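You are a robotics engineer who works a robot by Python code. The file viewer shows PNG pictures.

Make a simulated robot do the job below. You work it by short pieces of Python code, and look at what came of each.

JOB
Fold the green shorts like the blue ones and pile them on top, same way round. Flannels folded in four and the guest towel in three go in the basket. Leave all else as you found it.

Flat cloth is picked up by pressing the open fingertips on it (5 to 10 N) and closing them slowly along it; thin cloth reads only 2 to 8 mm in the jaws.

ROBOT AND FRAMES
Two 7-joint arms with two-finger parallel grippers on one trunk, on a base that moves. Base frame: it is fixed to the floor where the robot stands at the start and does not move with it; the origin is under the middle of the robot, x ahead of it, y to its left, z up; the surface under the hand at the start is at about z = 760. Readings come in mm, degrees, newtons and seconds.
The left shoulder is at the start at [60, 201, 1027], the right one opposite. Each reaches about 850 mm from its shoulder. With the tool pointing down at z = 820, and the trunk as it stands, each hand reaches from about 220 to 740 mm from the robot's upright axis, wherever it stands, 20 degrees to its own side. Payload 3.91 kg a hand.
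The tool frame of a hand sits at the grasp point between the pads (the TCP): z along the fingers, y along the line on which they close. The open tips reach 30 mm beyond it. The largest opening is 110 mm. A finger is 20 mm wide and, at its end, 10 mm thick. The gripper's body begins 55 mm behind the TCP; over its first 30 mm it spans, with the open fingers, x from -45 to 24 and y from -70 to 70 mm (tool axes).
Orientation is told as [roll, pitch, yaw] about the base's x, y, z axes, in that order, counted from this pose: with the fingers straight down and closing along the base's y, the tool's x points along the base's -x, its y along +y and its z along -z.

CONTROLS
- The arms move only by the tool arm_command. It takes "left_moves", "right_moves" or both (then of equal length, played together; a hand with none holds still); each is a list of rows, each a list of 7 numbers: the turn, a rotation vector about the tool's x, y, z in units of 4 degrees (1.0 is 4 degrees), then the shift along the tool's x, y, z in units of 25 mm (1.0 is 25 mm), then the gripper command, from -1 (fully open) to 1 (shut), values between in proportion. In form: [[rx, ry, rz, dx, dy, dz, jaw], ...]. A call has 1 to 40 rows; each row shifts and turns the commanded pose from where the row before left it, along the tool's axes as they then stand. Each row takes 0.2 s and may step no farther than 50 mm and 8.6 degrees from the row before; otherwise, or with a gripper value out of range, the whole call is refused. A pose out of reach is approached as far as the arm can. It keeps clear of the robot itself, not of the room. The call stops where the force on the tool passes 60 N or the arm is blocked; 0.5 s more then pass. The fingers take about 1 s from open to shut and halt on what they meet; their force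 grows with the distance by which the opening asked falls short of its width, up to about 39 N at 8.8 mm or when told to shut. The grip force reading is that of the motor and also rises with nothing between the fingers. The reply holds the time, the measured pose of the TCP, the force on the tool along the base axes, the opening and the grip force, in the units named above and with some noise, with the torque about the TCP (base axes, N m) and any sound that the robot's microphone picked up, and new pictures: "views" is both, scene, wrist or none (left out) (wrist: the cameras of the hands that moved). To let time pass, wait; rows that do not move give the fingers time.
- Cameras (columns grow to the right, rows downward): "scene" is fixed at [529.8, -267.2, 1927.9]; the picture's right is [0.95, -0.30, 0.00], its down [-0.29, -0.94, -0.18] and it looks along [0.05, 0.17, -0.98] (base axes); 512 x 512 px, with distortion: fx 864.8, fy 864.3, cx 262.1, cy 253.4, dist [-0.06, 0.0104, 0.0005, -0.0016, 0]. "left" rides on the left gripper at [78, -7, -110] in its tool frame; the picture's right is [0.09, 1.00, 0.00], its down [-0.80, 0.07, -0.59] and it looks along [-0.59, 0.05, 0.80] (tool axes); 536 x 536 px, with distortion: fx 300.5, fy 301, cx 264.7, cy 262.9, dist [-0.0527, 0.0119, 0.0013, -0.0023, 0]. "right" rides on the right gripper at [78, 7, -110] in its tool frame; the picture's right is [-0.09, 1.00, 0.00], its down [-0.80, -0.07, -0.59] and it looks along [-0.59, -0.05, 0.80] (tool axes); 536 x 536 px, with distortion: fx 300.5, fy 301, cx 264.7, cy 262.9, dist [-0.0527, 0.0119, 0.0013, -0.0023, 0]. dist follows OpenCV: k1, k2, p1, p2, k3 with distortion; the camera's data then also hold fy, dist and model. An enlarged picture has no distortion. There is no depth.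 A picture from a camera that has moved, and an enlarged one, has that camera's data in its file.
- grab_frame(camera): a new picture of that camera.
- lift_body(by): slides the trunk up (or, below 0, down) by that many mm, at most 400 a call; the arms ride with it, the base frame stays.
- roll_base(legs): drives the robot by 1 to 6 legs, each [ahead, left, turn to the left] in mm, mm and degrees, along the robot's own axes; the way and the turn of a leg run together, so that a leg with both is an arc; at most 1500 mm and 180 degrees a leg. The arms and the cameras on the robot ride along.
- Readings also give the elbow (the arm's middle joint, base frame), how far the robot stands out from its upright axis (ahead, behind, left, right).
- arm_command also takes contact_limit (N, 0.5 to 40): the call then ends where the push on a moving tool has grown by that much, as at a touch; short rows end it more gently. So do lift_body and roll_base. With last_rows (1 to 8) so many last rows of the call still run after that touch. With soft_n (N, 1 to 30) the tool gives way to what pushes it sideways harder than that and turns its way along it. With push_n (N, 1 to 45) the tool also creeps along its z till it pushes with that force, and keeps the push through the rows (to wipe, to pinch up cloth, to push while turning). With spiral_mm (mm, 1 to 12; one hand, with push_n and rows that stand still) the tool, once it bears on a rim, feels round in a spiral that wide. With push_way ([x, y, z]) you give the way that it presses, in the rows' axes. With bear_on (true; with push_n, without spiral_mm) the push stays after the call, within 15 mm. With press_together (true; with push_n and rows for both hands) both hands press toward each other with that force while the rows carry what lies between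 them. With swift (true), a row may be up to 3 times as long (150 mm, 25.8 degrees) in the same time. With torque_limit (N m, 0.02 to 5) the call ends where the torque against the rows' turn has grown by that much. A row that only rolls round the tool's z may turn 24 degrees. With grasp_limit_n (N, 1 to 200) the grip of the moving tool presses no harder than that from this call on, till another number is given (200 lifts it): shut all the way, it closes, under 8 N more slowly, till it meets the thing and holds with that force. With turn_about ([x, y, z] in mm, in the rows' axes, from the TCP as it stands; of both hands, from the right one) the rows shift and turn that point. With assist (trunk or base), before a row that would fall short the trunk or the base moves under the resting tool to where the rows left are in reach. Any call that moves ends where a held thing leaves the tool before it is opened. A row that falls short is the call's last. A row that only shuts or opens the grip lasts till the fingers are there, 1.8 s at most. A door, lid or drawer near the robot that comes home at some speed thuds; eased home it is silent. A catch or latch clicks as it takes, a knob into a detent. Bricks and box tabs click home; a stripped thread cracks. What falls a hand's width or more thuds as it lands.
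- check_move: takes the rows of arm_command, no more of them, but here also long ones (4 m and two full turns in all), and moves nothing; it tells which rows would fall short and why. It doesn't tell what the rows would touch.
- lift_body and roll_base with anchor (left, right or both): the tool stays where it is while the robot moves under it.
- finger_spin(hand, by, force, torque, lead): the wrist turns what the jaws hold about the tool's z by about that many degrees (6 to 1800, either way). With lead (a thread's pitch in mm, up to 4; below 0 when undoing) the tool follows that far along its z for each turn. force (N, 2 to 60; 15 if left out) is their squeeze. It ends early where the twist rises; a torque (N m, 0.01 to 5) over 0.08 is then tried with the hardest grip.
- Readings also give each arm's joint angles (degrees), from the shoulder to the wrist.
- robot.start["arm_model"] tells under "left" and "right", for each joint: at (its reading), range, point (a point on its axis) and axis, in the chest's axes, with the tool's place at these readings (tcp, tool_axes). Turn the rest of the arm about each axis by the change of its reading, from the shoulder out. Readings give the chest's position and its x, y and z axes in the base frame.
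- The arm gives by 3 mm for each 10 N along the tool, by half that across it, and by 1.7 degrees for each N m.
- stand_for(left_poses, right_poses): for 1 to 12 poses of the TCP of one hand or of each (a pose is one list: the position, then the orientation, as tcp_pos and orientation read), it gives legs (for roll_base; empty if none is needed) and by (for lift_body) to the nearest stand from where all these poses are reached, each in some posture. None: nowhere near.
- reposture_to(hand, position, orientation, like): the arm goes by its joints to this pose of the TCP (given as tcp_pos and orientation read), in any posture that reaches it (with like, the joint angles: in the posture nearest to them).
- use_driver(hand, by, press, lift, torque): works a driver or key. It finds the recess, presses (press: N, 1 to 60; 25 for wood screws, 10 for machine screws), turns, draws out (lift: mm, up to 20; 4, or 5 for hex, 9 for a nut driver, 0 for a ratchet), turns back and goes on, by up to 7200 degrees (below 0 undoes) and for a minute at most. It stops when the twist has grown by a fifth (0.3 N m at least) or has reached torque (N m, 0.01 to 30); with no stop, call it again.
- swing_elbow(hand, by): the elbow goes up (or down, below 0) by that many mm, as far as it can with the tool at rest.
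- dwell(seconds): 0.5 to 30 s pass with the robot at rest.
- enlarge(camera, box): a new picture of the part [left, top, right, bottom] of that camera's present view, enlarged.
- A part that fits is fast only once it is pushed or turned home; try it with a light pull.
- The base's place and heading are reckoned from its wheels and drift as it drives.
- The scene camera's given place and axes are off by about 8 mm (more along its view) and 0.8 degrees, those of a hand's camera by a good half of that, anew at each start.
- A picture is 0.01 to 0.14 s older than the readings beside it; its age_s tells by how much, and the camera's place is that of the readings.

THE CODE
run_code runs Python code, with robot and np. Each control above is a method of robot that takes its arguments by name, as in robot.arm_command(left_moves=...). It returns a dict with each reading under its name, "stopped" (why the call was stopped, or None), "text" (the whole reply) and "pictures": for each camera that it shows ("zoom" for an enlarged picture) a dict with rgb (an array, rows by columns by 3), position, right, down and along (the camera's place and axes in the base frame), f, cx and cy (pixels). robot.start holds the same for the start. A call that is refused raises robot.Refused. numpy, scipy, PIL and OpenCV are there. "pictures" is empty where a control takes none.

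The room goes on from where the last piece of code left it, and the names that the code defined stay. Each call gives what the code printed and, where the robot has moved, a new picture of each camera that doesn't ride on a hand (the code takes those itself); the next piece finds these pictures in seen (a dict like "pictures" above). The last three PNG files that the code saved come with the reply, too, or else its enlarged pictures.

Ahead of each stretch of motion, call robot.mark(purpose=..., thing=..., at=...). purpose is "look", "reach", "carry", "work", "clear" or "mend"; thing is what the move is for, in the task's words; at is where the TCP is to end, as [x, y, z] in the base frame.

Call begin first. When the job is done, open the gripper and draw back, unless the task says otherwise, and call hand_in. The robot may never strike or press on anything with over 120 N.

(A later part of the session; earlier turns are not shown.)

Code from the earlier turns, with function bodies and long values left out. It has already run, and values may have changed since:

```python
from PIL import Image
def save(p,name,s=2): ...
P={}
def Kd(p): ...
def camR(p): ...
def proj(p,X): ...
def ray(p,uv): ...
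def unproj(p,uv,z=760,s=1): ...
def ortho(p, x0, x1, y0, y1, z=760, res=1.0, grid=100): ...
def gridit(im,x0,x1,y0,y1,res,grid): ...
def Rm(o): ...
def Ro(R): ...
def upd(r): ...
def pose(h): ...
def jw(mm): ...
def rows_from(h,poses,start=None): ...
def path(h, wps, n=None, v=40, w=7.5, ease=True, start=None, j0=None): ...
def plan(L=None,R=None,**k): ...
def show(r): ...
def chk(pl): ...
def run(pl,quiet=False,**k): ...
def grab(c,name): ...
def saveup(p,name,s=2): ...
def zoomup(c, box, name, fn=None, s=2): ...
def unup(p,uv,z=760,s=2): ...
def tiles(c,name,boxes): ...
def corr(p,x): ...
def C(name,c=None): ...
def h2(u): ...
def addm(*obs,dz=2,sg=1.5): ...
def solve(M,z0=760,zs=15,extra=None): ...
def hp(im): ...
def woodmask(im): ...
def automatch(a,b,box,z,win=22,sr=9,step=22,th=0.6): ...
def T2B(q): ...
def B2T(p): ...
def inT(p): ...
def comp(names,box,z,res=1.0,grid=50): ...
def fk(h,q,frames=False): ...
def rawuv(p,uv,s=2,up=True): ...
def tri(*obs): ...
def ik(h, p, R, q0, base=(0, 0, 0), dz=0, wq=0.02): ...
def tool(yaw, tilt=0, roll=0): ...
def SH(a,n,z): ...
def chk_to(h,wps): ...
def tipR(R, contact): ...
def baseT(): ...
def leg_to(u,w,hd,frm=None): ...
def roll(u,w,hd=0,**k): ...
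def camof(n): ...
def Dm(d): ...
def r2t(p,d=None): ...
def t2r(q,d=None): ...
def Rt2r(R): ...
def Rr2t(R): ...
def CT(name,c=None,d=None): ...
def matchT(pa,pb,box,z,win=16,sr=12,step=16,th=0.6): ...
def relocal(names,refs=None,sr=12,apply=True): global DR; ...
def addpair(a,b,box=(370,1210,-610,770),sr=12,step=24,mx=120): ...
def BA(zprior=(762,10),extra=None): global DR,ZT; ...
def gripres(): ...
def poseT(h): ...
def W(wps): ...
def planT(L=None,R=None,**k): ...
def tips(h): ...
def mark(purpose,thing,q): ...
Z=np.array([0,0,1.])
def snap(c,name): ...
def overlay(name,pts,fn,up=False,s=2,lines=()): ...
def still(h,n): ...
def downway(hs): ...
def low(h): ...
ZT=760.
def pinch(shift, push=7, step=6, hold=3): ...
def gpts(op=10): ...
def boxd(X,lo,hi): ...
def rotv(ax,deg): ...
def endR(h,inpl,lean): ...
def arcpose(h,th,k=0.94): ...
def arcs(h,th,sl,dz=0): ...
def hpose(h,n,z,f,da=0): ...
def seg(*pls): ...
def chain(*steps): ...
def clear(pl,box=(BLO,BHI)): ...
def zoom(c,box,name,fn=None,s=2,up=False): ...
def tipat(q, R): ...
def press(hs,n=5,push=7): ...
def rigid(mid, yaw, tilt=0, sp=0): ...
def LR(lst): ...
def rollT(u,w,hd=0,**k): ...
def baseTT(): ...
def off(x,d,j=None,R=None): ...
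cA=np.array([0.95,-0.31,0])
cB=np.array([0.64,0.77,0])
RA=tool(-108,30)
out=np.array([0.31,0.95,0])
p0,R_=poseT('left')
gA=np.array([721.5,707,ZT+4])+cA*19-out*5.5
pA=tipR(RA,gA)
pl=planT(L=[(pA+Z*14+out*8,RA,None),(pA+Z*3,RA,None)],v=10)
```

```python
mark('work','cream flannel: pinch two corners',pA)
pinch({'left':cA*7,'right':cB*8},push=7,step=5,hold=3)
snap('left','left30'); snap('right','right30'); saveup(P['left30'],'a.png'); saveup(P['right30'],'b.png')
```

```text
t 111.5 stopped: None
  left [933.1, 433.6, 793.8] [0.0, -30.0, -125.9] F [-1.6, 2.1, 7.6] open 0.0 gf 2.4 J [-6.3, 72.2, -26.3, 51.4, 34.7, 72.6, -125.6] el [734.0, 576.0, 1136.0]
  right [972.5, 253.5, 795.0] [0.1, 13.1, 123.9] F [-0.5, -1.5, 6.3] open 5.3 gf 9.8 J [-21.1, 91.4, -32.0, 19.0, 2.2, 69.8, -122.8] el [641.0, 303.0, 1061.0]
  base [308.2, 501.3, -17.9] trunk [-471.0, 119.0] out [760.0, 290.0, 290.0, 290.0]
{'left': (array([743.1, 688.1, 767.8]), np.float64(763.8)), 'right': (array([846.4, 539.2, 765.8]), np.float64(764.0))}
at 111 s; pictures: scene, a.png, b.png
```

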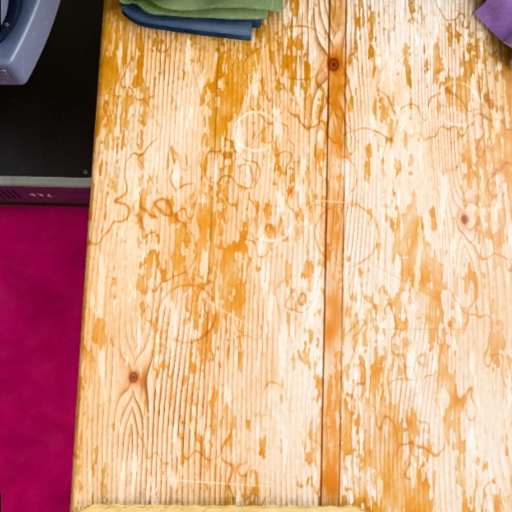

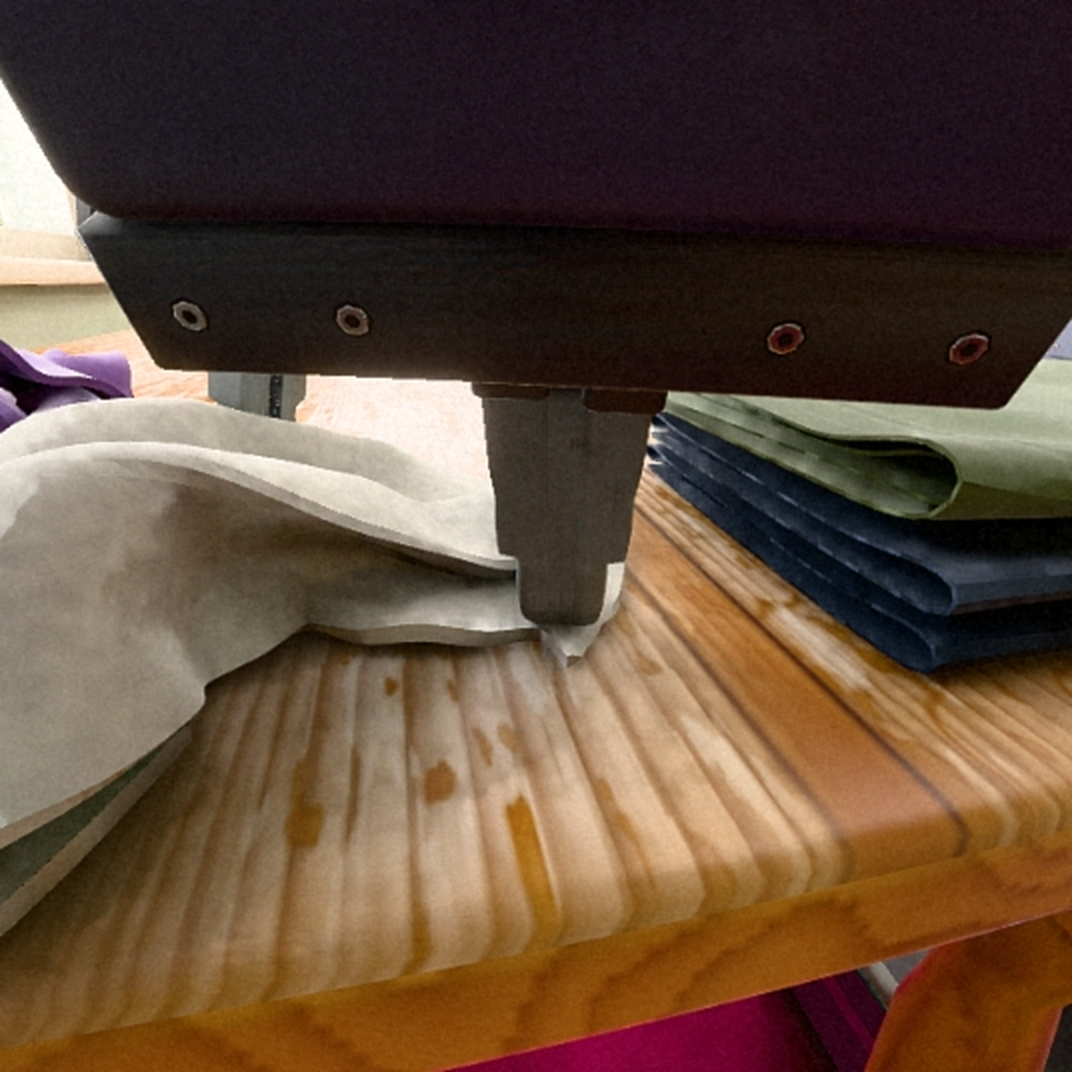

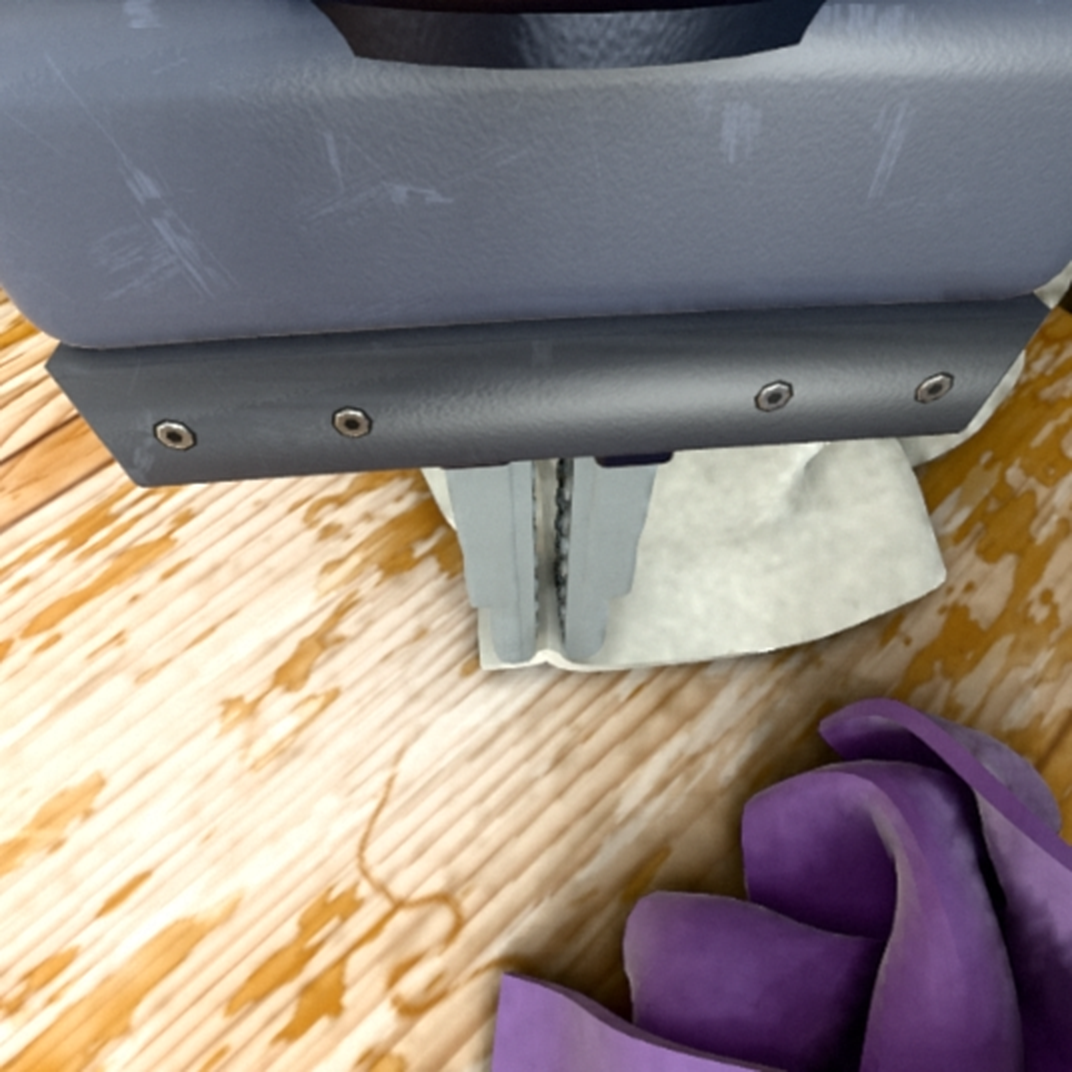

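```python
def attip(t,R,j=None): return (np.array(t,float)-R@np.array([0,0,30]),R,j)
RB2=tool(98,-5)
pl=planT(R=[attip([820,505,782],tool(125,-10)),attip([765,458,778],RB2)],v=14)
rr=chk(pl)
mark('mend','cream flannel: draw the edge straight',attip([765,458,778],RB2)[0])
r=run(pl)
snap('left','left31'); snap('right','right31'); saveup(P['left31'],'a.png'); saveup(P['right31'],'b.png'); print(tips('left'),tips('right'))
```

```text
every row is in reach
t 113.7 stopped: None
  left [933.3, 433.5, 793.9] [0.1, -30.0, -125.9] F [-1.2, 2.1, 7.0] open 0.0 gf 2.8 J [-6.3, 72.1, -26.3, 51.6, 34.7, 72.4, -125.6] el [734.0, 576.0, 1137.0]
  right [873.8, 199.2, 803.7] [-0.1, 4.6, 79.8] F [0.3, -0.3, 0.1] open 5.1 gf 9.3 J [-24.0, 73.2, -34.1, 55.9, 9.7, 59.0, -91.7] el [613.0, 284.0, 1164.0]
  base [308.2, 501.3, -17.9] trunk [-471.0, 119.0] out [700.0, 290.0, 290.0, 290.0]
[743.4 688.1 767.9] [764.4 458.8 773.8]
at 114 s; pictures: scene, a.png, b.png
```

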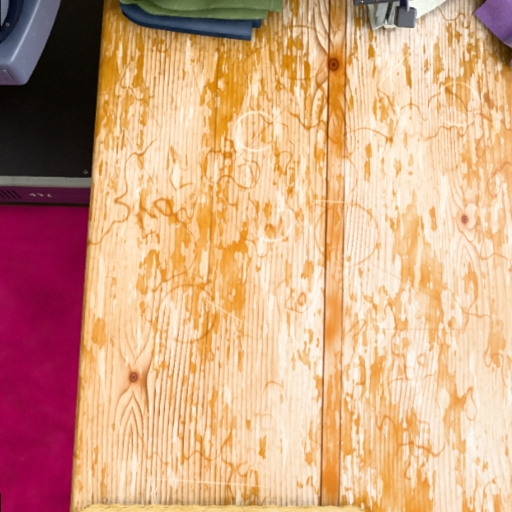

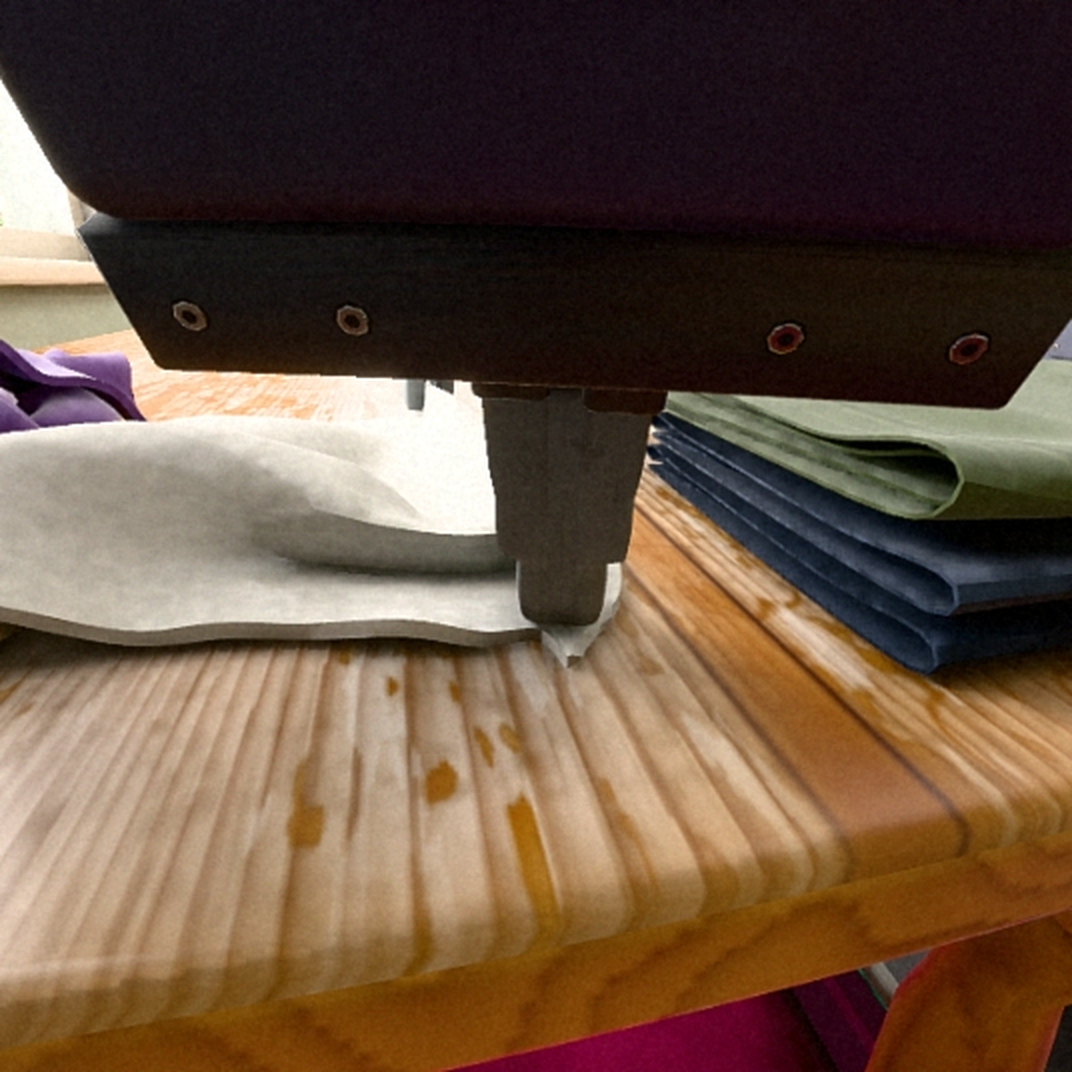

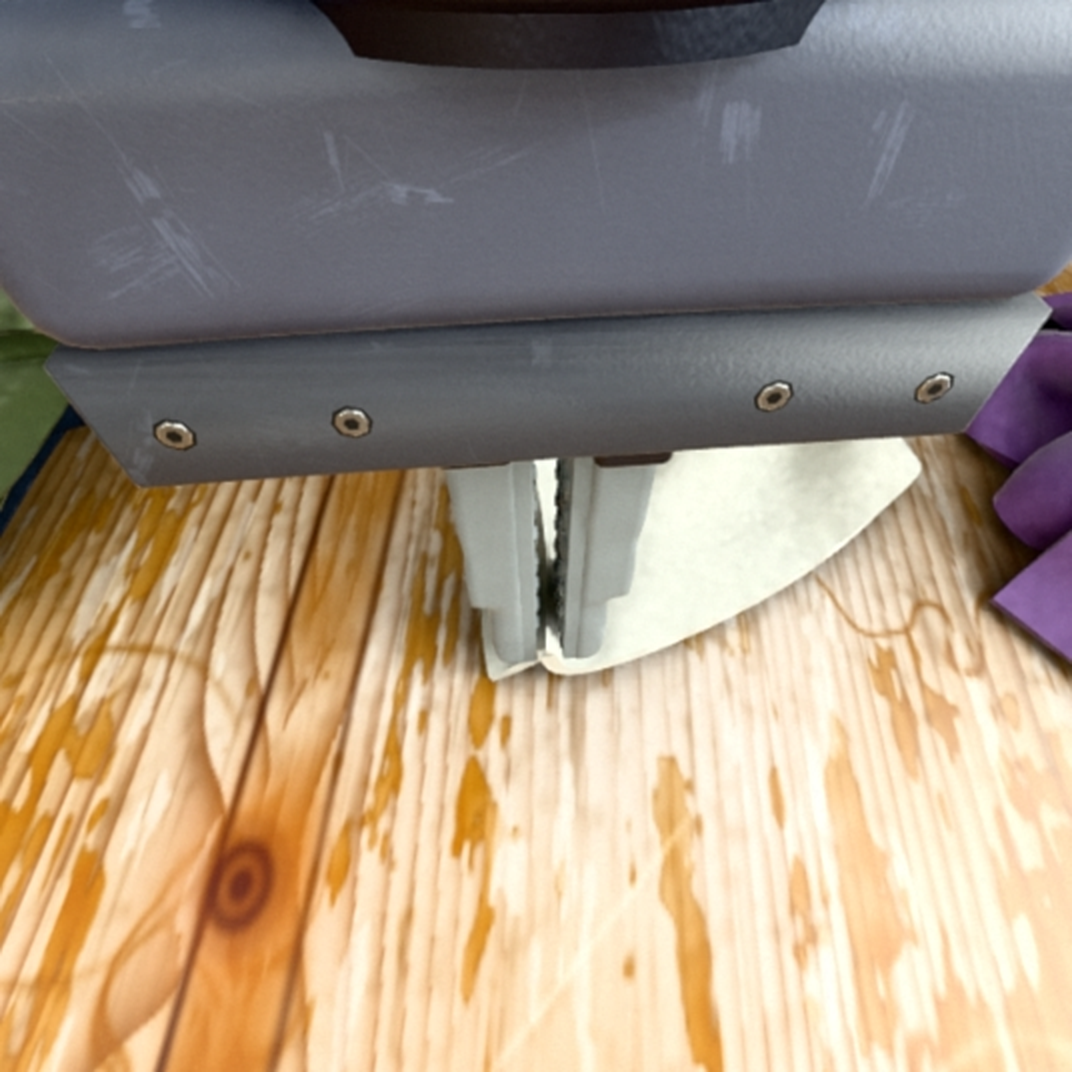

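```python
p0,R_=poseT('right')
r=run(planT(R=[(p0+[0,-42,2],R_,None)],v=6,ease=False),contact_limit=1.5); print(tips('right'))
p0,R_=poseT('left')
run(planT(L=[(p0+Z*14,RA,jw(6)),(p0+Z*48+cA*6,tool(-100,22),jw(44))],v=12),quiet=True)
snap('left','left32'); saveup(P['left32'],'a.png')
Image.fromarray(ortho(CT('left32'),690,850,580,740,z=764,res=0.2,grid=20)).save('b.png'); print(tips('left'))
```

```text
t 115.2 stopped: stopped in row 5 (right hand): the force on the tool changed by as much as was asked; the commanded pose now lies on the row's line, as far along as the tool got
  left [933.5, 432.7, 794.4] [0.2, -30.0, -126.0] F [0.4, -0.5, 2.6] open 0.0 gf 2.8 J [-6.4, 71.9, -26.2, 51.8, 34.7, 72.3, -125.7] el [734.0, 576.0, 1137.0]
  right [868.5, 185.0, 804.8] [0.0, 4.6, 79.9] F [0.2, 0.4, 0.0] open 5.1 gf 8.7 J [-22.9, 72.0, -33.9, 57.1, 9.0, 58.5, -93.0] el [611.0, 275.0, 1168.0]
  base [308.2, 501.3, -17.9] trunk [-471.0, 119.0] out [700.0, 290.0, 290.0, 290.0]
[763.8 443.7 774.9]
[752.2 689.  814.4]
at 117 s; pictures: scene, a.png, b.png
```

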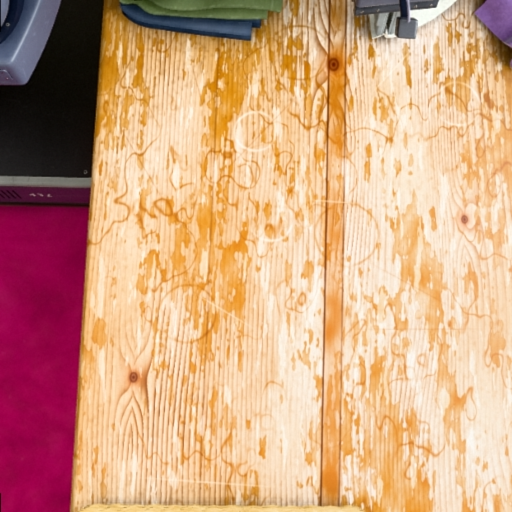

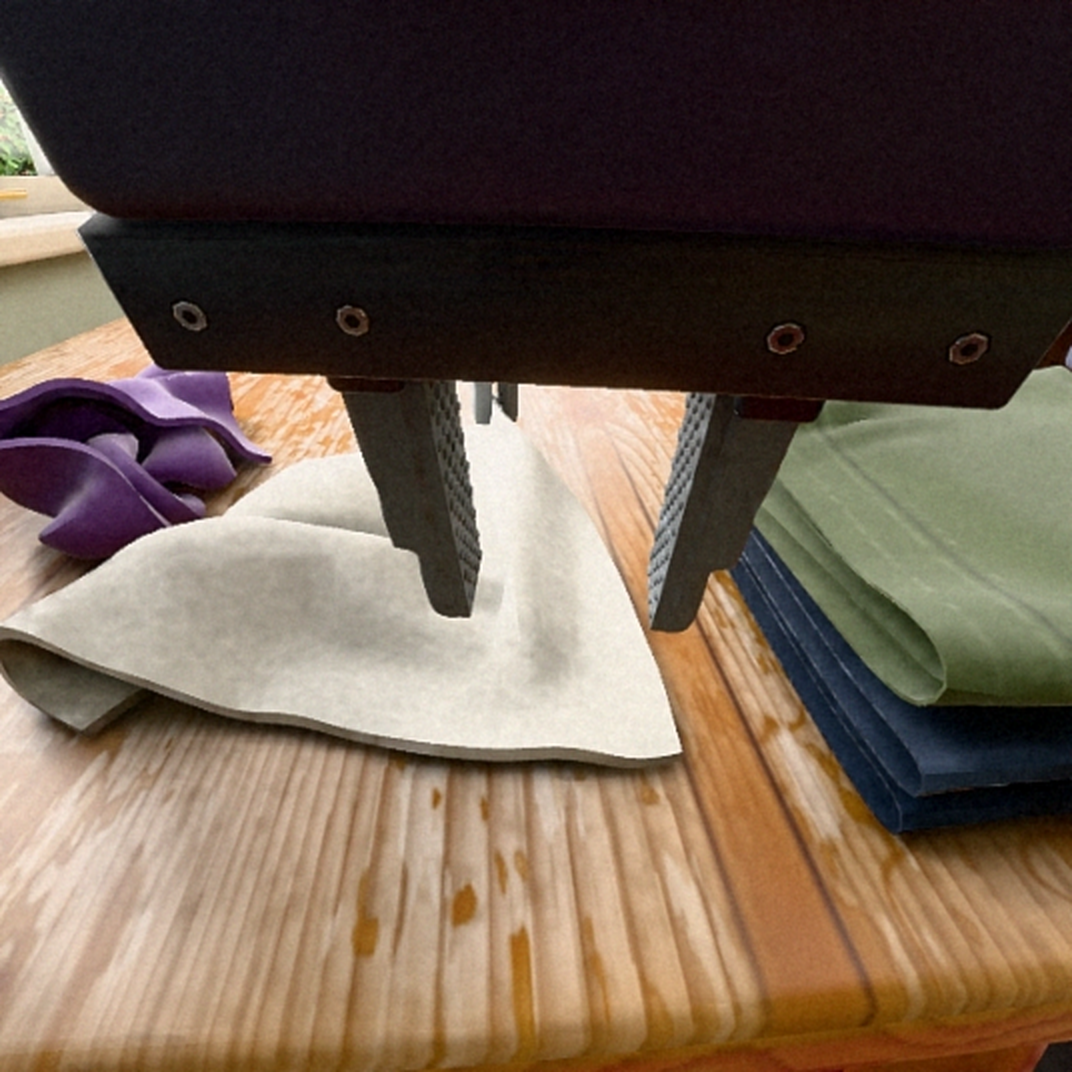

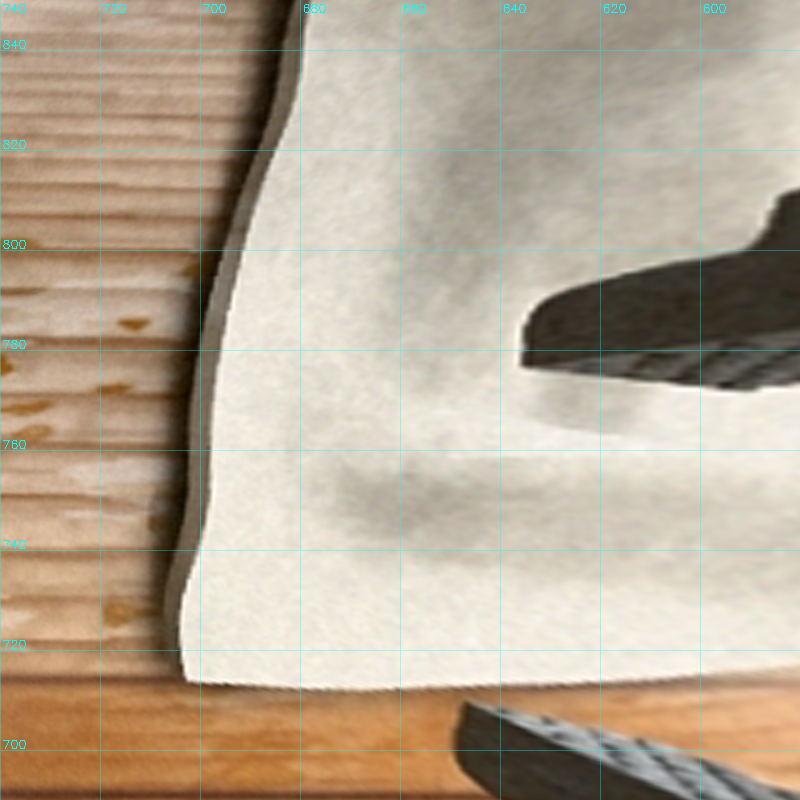

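```python
RA=tool(-92,12); gA=np.array([748,689,ZT+4]); pA=tipR(RA,gA)
mark('reach','cream flannel: corner',pA)
run(planT(L=[(pA+Z*4,RA,jw(42))],v=14),quiet=True); press(['left'],n=3)
pinch({'left':[8,0,0]},push=7,step=5,hold=3)
snap('left','left33'); saveup(P['left33'],'a.png')
```

```text
t 118.9 stopped: None
  left [928.6, 419.5, 794.1] [0.0, -12.4, -110.3] F [0.0, 1.3, 6.6] open 41.1 gf 0.1 J [-20.1, 70.1, -36.2, 62.9, 31.7, 56.9, -105.4] el [694.0, 520.0, 1173.0]
  right [869.3, 185.1, 804.5] [-0.1, 4.6, 79.9] F [0.1, -0.3, 0.0] open 5.1 gf 8.5 J [-22.8, 72.2, -33.9, 56.8, 9.0, 58.6, -93.0] el [612.0, 275.0, 1167.0]
  base [308.2, 501.3, -17.9] trunk [-471.0, 119.0] out [690.0, 290.0, 290.0, 290.0]
{'left': (array([747.6, 681.2, 764.8]), np.float64(763.1))}
t 132.6 stopped: None
  left [935.5, 416.9, 794.0] [-0.3, -12.4, -110.0] F [-1.2, 0.9, 6.2] open 5.8 gf 8.0 J [-19.2, 71.1, -35.8, 60.0, 31.0, 58.5, -104.0] el [698.0, 521.0, 1166.0]
  right [869.4, 185.0, 804.4] [0.0, 4.6, 79.9] F [0.2, -0.3, -0.1] open 5.1 gf 8.9 J [-22.8, 72.3, -33.9, 56.6, 9.0, 58.6, -93.0] el [612.0, 275.0, 1166.0]
  base [308.2, 501.3, -17.9] trunk [-471.0, 119.0] out [690.0, 290.0, 290.0, 290.0]
{'left': (array([754.8, 680.9, 764.7]), np.float64(763.0))}
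at 133 s; pictures: scene, a.png
```

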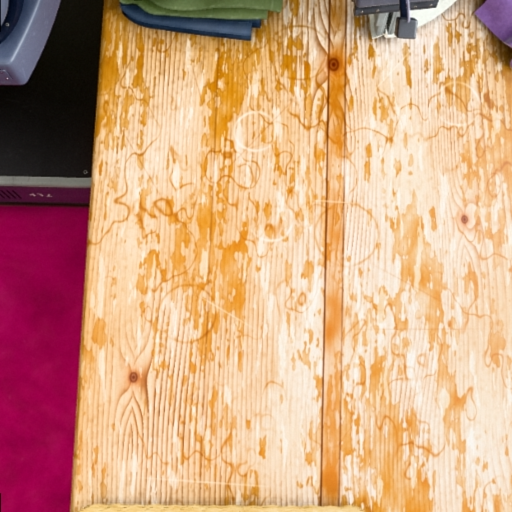

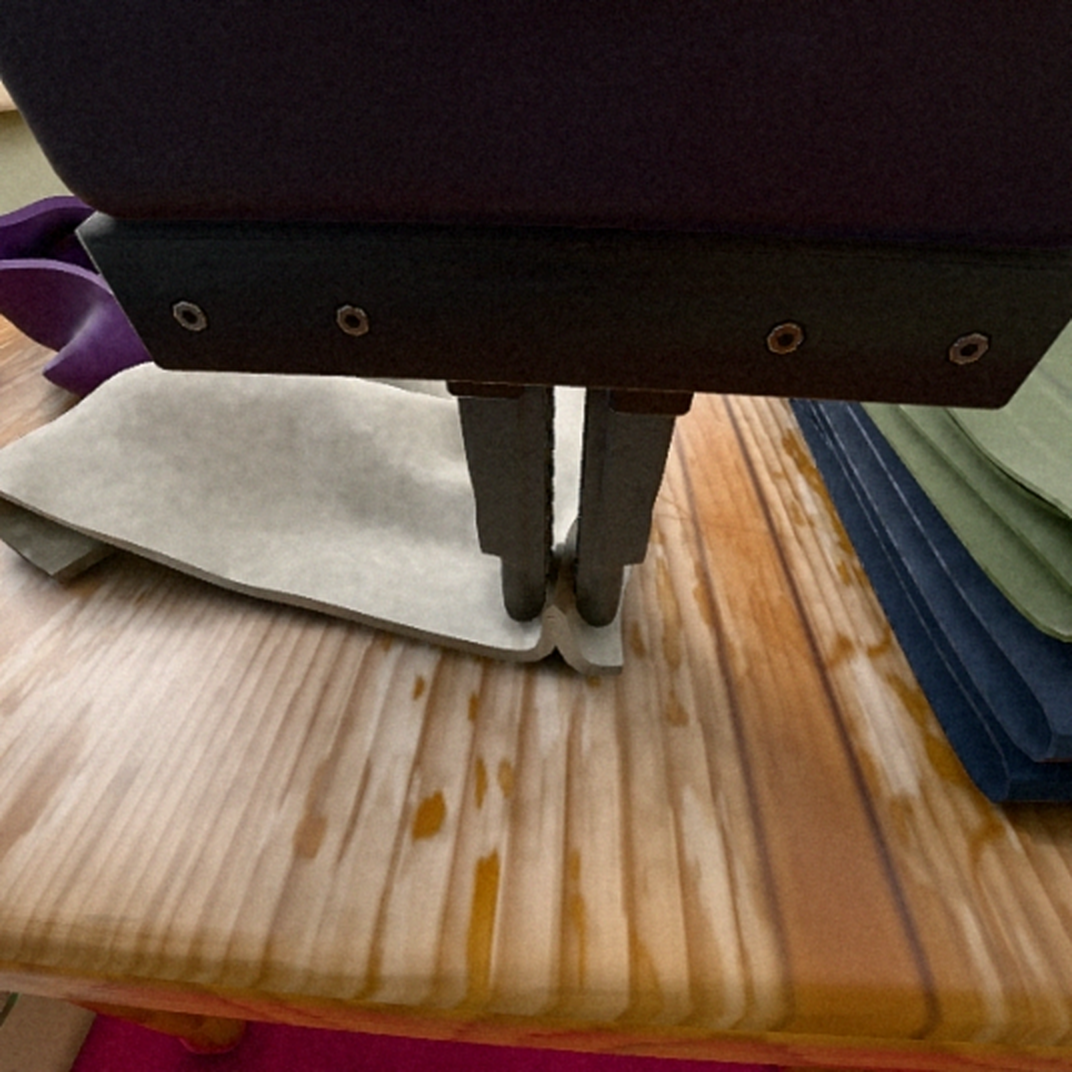

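```python
def pair(u,w,z,sp,tilt=0,inl=0,j=None,yl=-90,yr=90):
    # tips' midpoint; both tools lean forward by tilt and inward by inl
    B=rotv([0,1,0],-tilt)
    return {'left':attip([u,w+sp/2,z],B@tool(yl,inl),j),'right':attip([u,w-sp/2,z],B@tool(yr,inl),j)}
SP=np.linalg.norm((tips('left')-tips('right'))[:2]); print(SP)
SP=236
wps=[pair(765,563,860,SP,0,8),pair(765,566,980,SP,8,10),pair(740,572,1075,SP,15,10)]
pl=planT(*LR(wps),v=32); clear(pl); rr=chk(pl)
if 'every row' in rr['text']:
    mark('carry','cream flannel to the middle of the table',[490,190,800]); r=run(pl)
    snap('left','left34'); snap('right','right34'); saveup(P['left34'],'a.png'); saveup(P['right34'],'b.png')
```

```text
237.11732995227734
left 10 rows; basket 861 min z 779.1
right 10 rows; basket 537 min z 790.1
hands apart 154
every row is in reach
t 135.1 stopped: None
  left [916.0, 430.6, 1100.6] [15.2, -9.4, -110.8] F [0.1, 0.2, 0.2] open 5.4 gf 7.0 J [-40.1, 41.4, -48.4, 63.5, 20.1, 71.4, -94.3] el [577.0, 573.0, 1314.0]
  right [840.0, 197.9, 1103.9] [-15.2, -9.5, 74.6] F [0.4, -0.1, -0.5] open 4.9 gf 8.1 J [-33.7, 37.8, -34.2, 63.0, 9.2, 70.5, -88.1] el [473.0, 252.0, 1317.0]
  base [308.2, 501.3, -17.9] trunk [-471.0, 119.0] out [640.0, 290.0, 300.0, 300.0]
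at 136 s; pictures: scene, a.png, b.png
```

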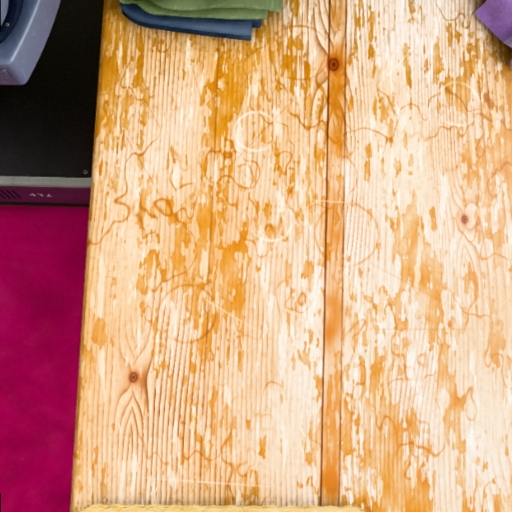

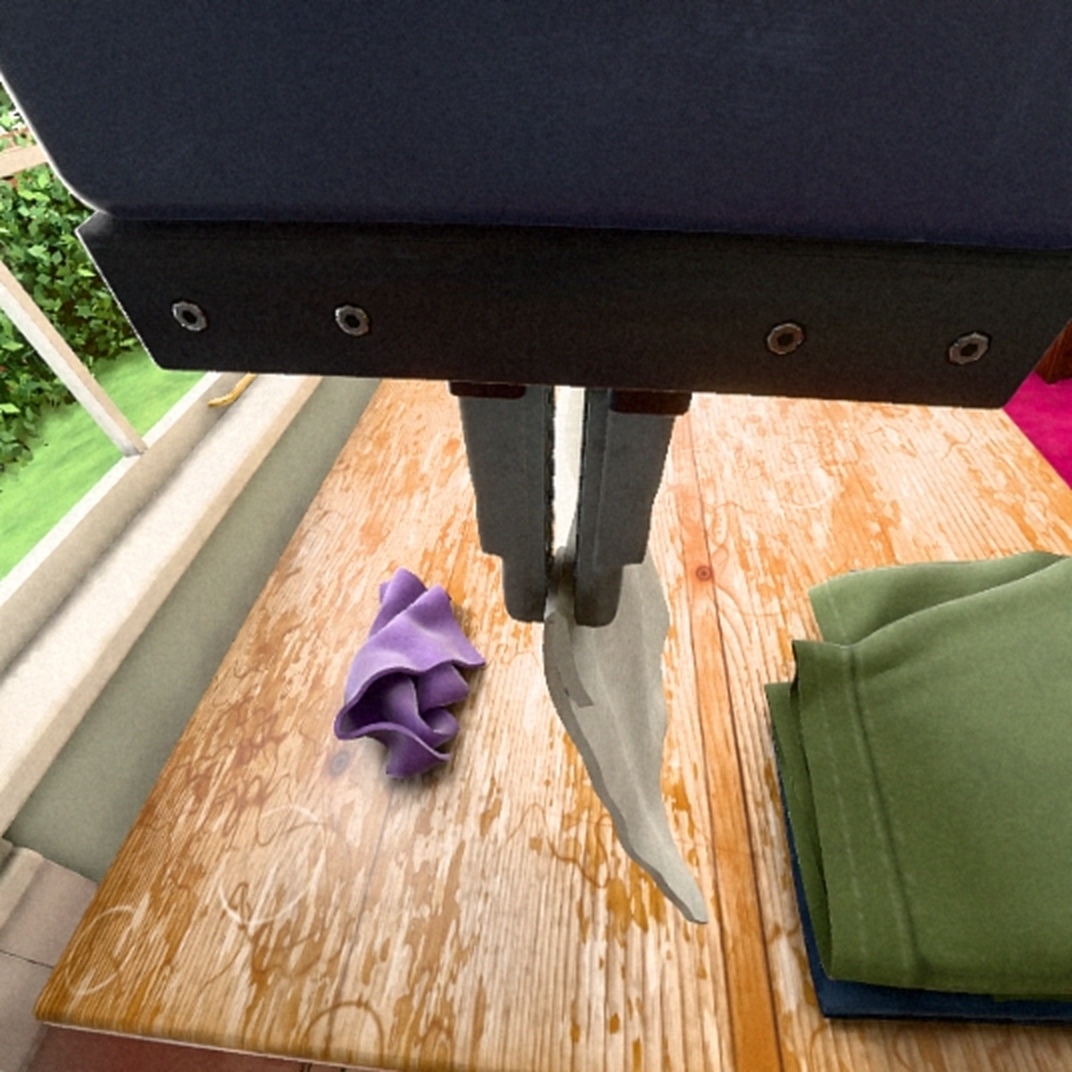

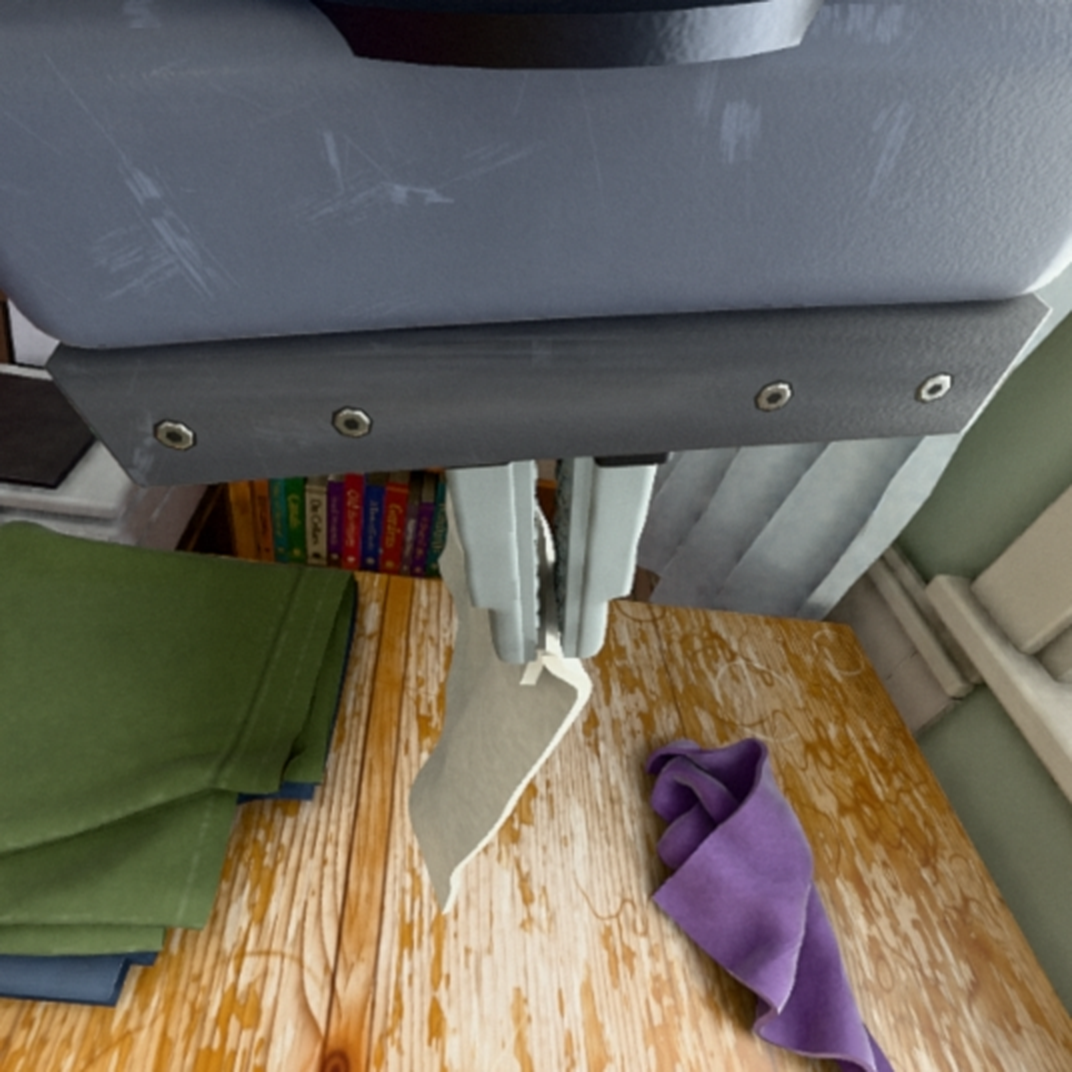

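```python
mark('carry','cream flannel to the middle of the table',[505,190,800])
r=rollT(30,40,0)
snap('left','left35'); snap('right','right35'); saveup(P['left35'],'a.png'); saveup(P['right35'],'b.png')
relocal(['left35','right35'],refs=['sc18'],sr=18)
print(baseTT(),tips('left'),tips('right'))
```

```text
leg [-103.5 -532.7   -0.2]
t 139.8 stopped: None
  left [650.6, -38.4, 1100.3] [15.1, -9.4, -111.0] F [0.1, 0.4, -0.2] open 5.4 gf 7.0 J [-40.1, 41.4, -48.4, 63.6, 20.1, 71.4, -94.2] el [312.0, 106.0, 1315.0]
  right [574.3, -270.3, 1103.5] [-15.1, -9.5, 74.4] F [0.4, -0.2, -0.7] open 4.9 gf 8.6 J [-33.6, 37.8, -34.2, 63.0, 9.3, 70.5, -88.2] el [208.0, -216.0, 1317.0]
  base [45.3, 31.8, -18.3] trunk [-471.0, 119.0] out [640.0, 290.0, 300.0, 300.0]
baseT [32.5 44.8  0.7]
left35 sc18 510 [5.8 3.1] [1.3 1.4]
right35 sc18 693 [2.1 6.2] [1.1 1.7]
shift at [637.1  46.3] [2.61, 4.98, 0.45] med res 1.1050509515657723 DR [-1.82, 0.63, -0.47]
[31.  45.2  0.2] [ 634.9  165.9 1071.7] [ 636.2  -68.  1074.9]
at 141 s; pictures: scene, a.png, b.png
```

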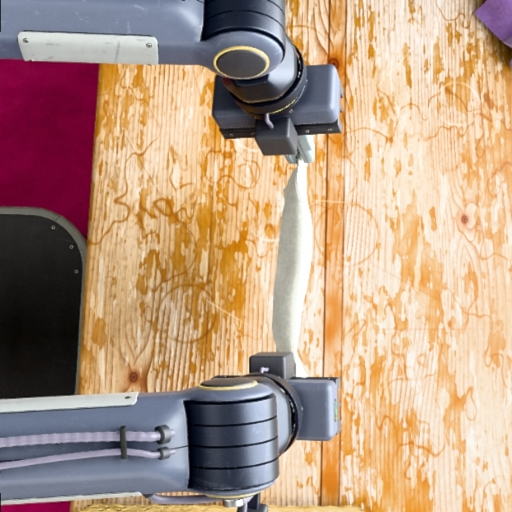

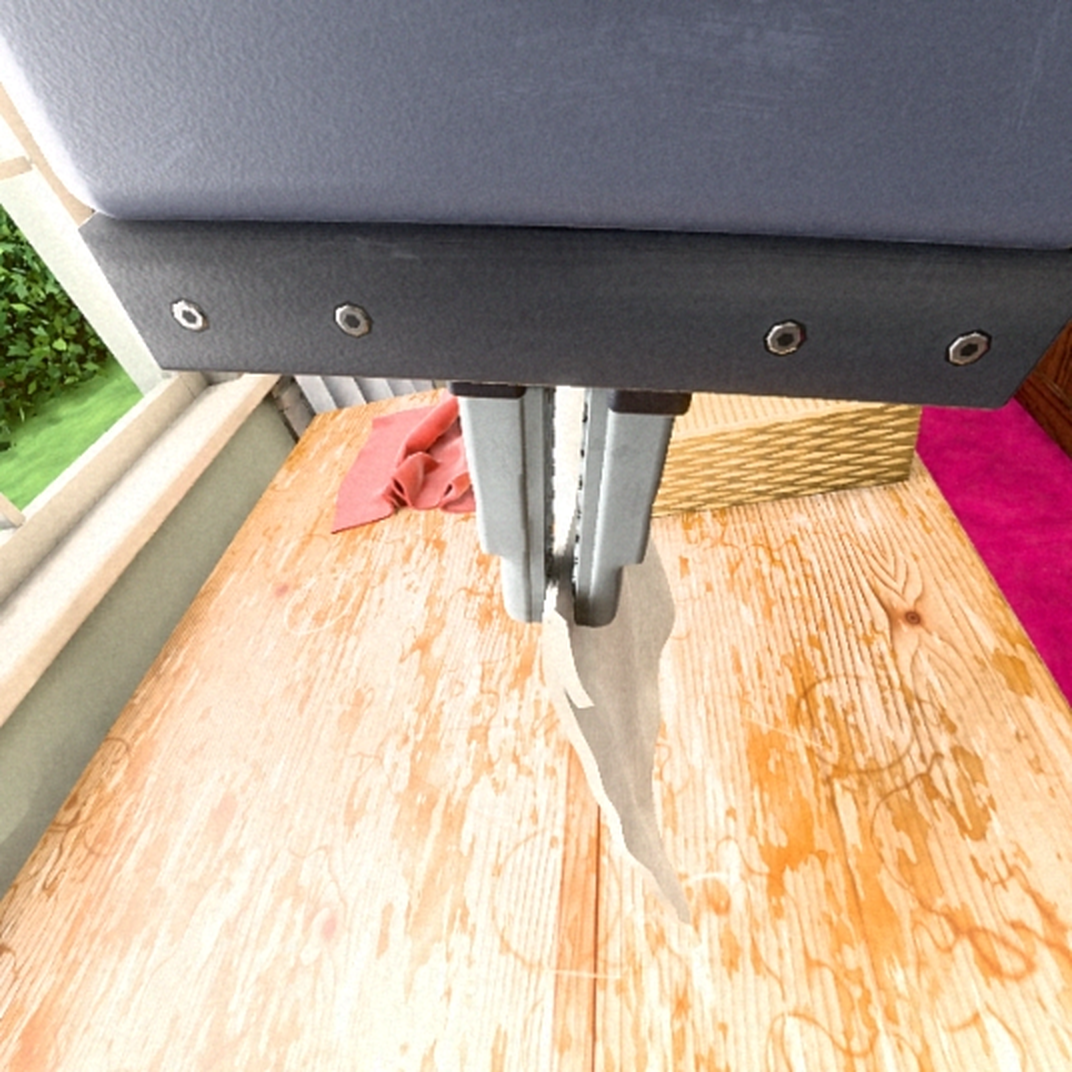

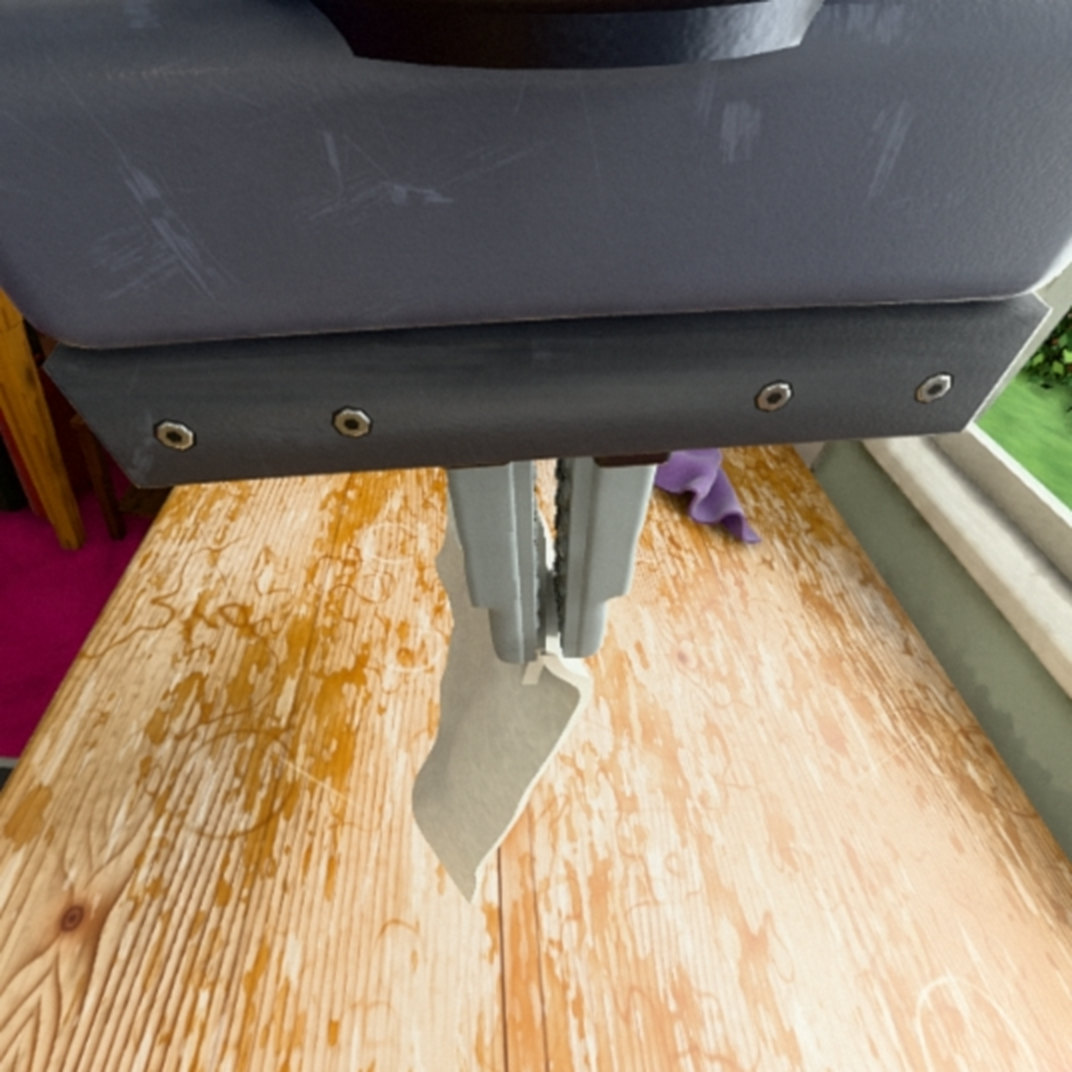

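```python
WC=70
wps=[pair(730,60,1062,SP,22,10),pair(800,WC,1015,SP,30,10),pair(775,WC,975,SP,30,10),pair(715,WC,930,SP,27,10),pair(600,WC,845,SP,20,9),pair(520,WC,778,SP,10,8),pair(508,WC,771,SP,8,8)]
pl=planT(*LR(wps),v=30); clear(pl); rr=chk(pl)
if 'every row' in rr['text']:
    r=run(pl)
    snap('left','left36'); snap('right','right36'); saveup(P['left36'],'a.png'); saveup(P['right36'],'b.png'); save(grab('scene','sc36'),'c.png')
```

```text
left 20 rows; basket 363 min z 770.2
right 20 rows; basket 51 min z 770.2
hands apart 171
every row is in reach
t 145.9 stopped: None
  left [539.7, 20.9, 800.9] [8.3, -8.0, -109.8] F [0.2, 0.6, 1.8] open 5.6 gf 7.8 J [-28.0, 50.5, -33.6, 107.5, 33.5, 23.4, -116.1] el [371.0, 94.0, 1271.0]
  right [463.5, -210.5, 800.0] [-8.3, -7.9, 72.7] F [0.6, -0.2, 0.8] open 4.9 gf 8.9 J [-27.7, 50.8, -24.8, 106.2, 16.0, 20.7, -94.3] el [272.0, -211.0, 1270.0]
  base [45.3, 31.9, -18.3] trunk [-471.0, 119.0] out [520.0, 290.0, 300.0, 300.0]
at 146 s; pictures: scene, a.png, b.png, c.png
```

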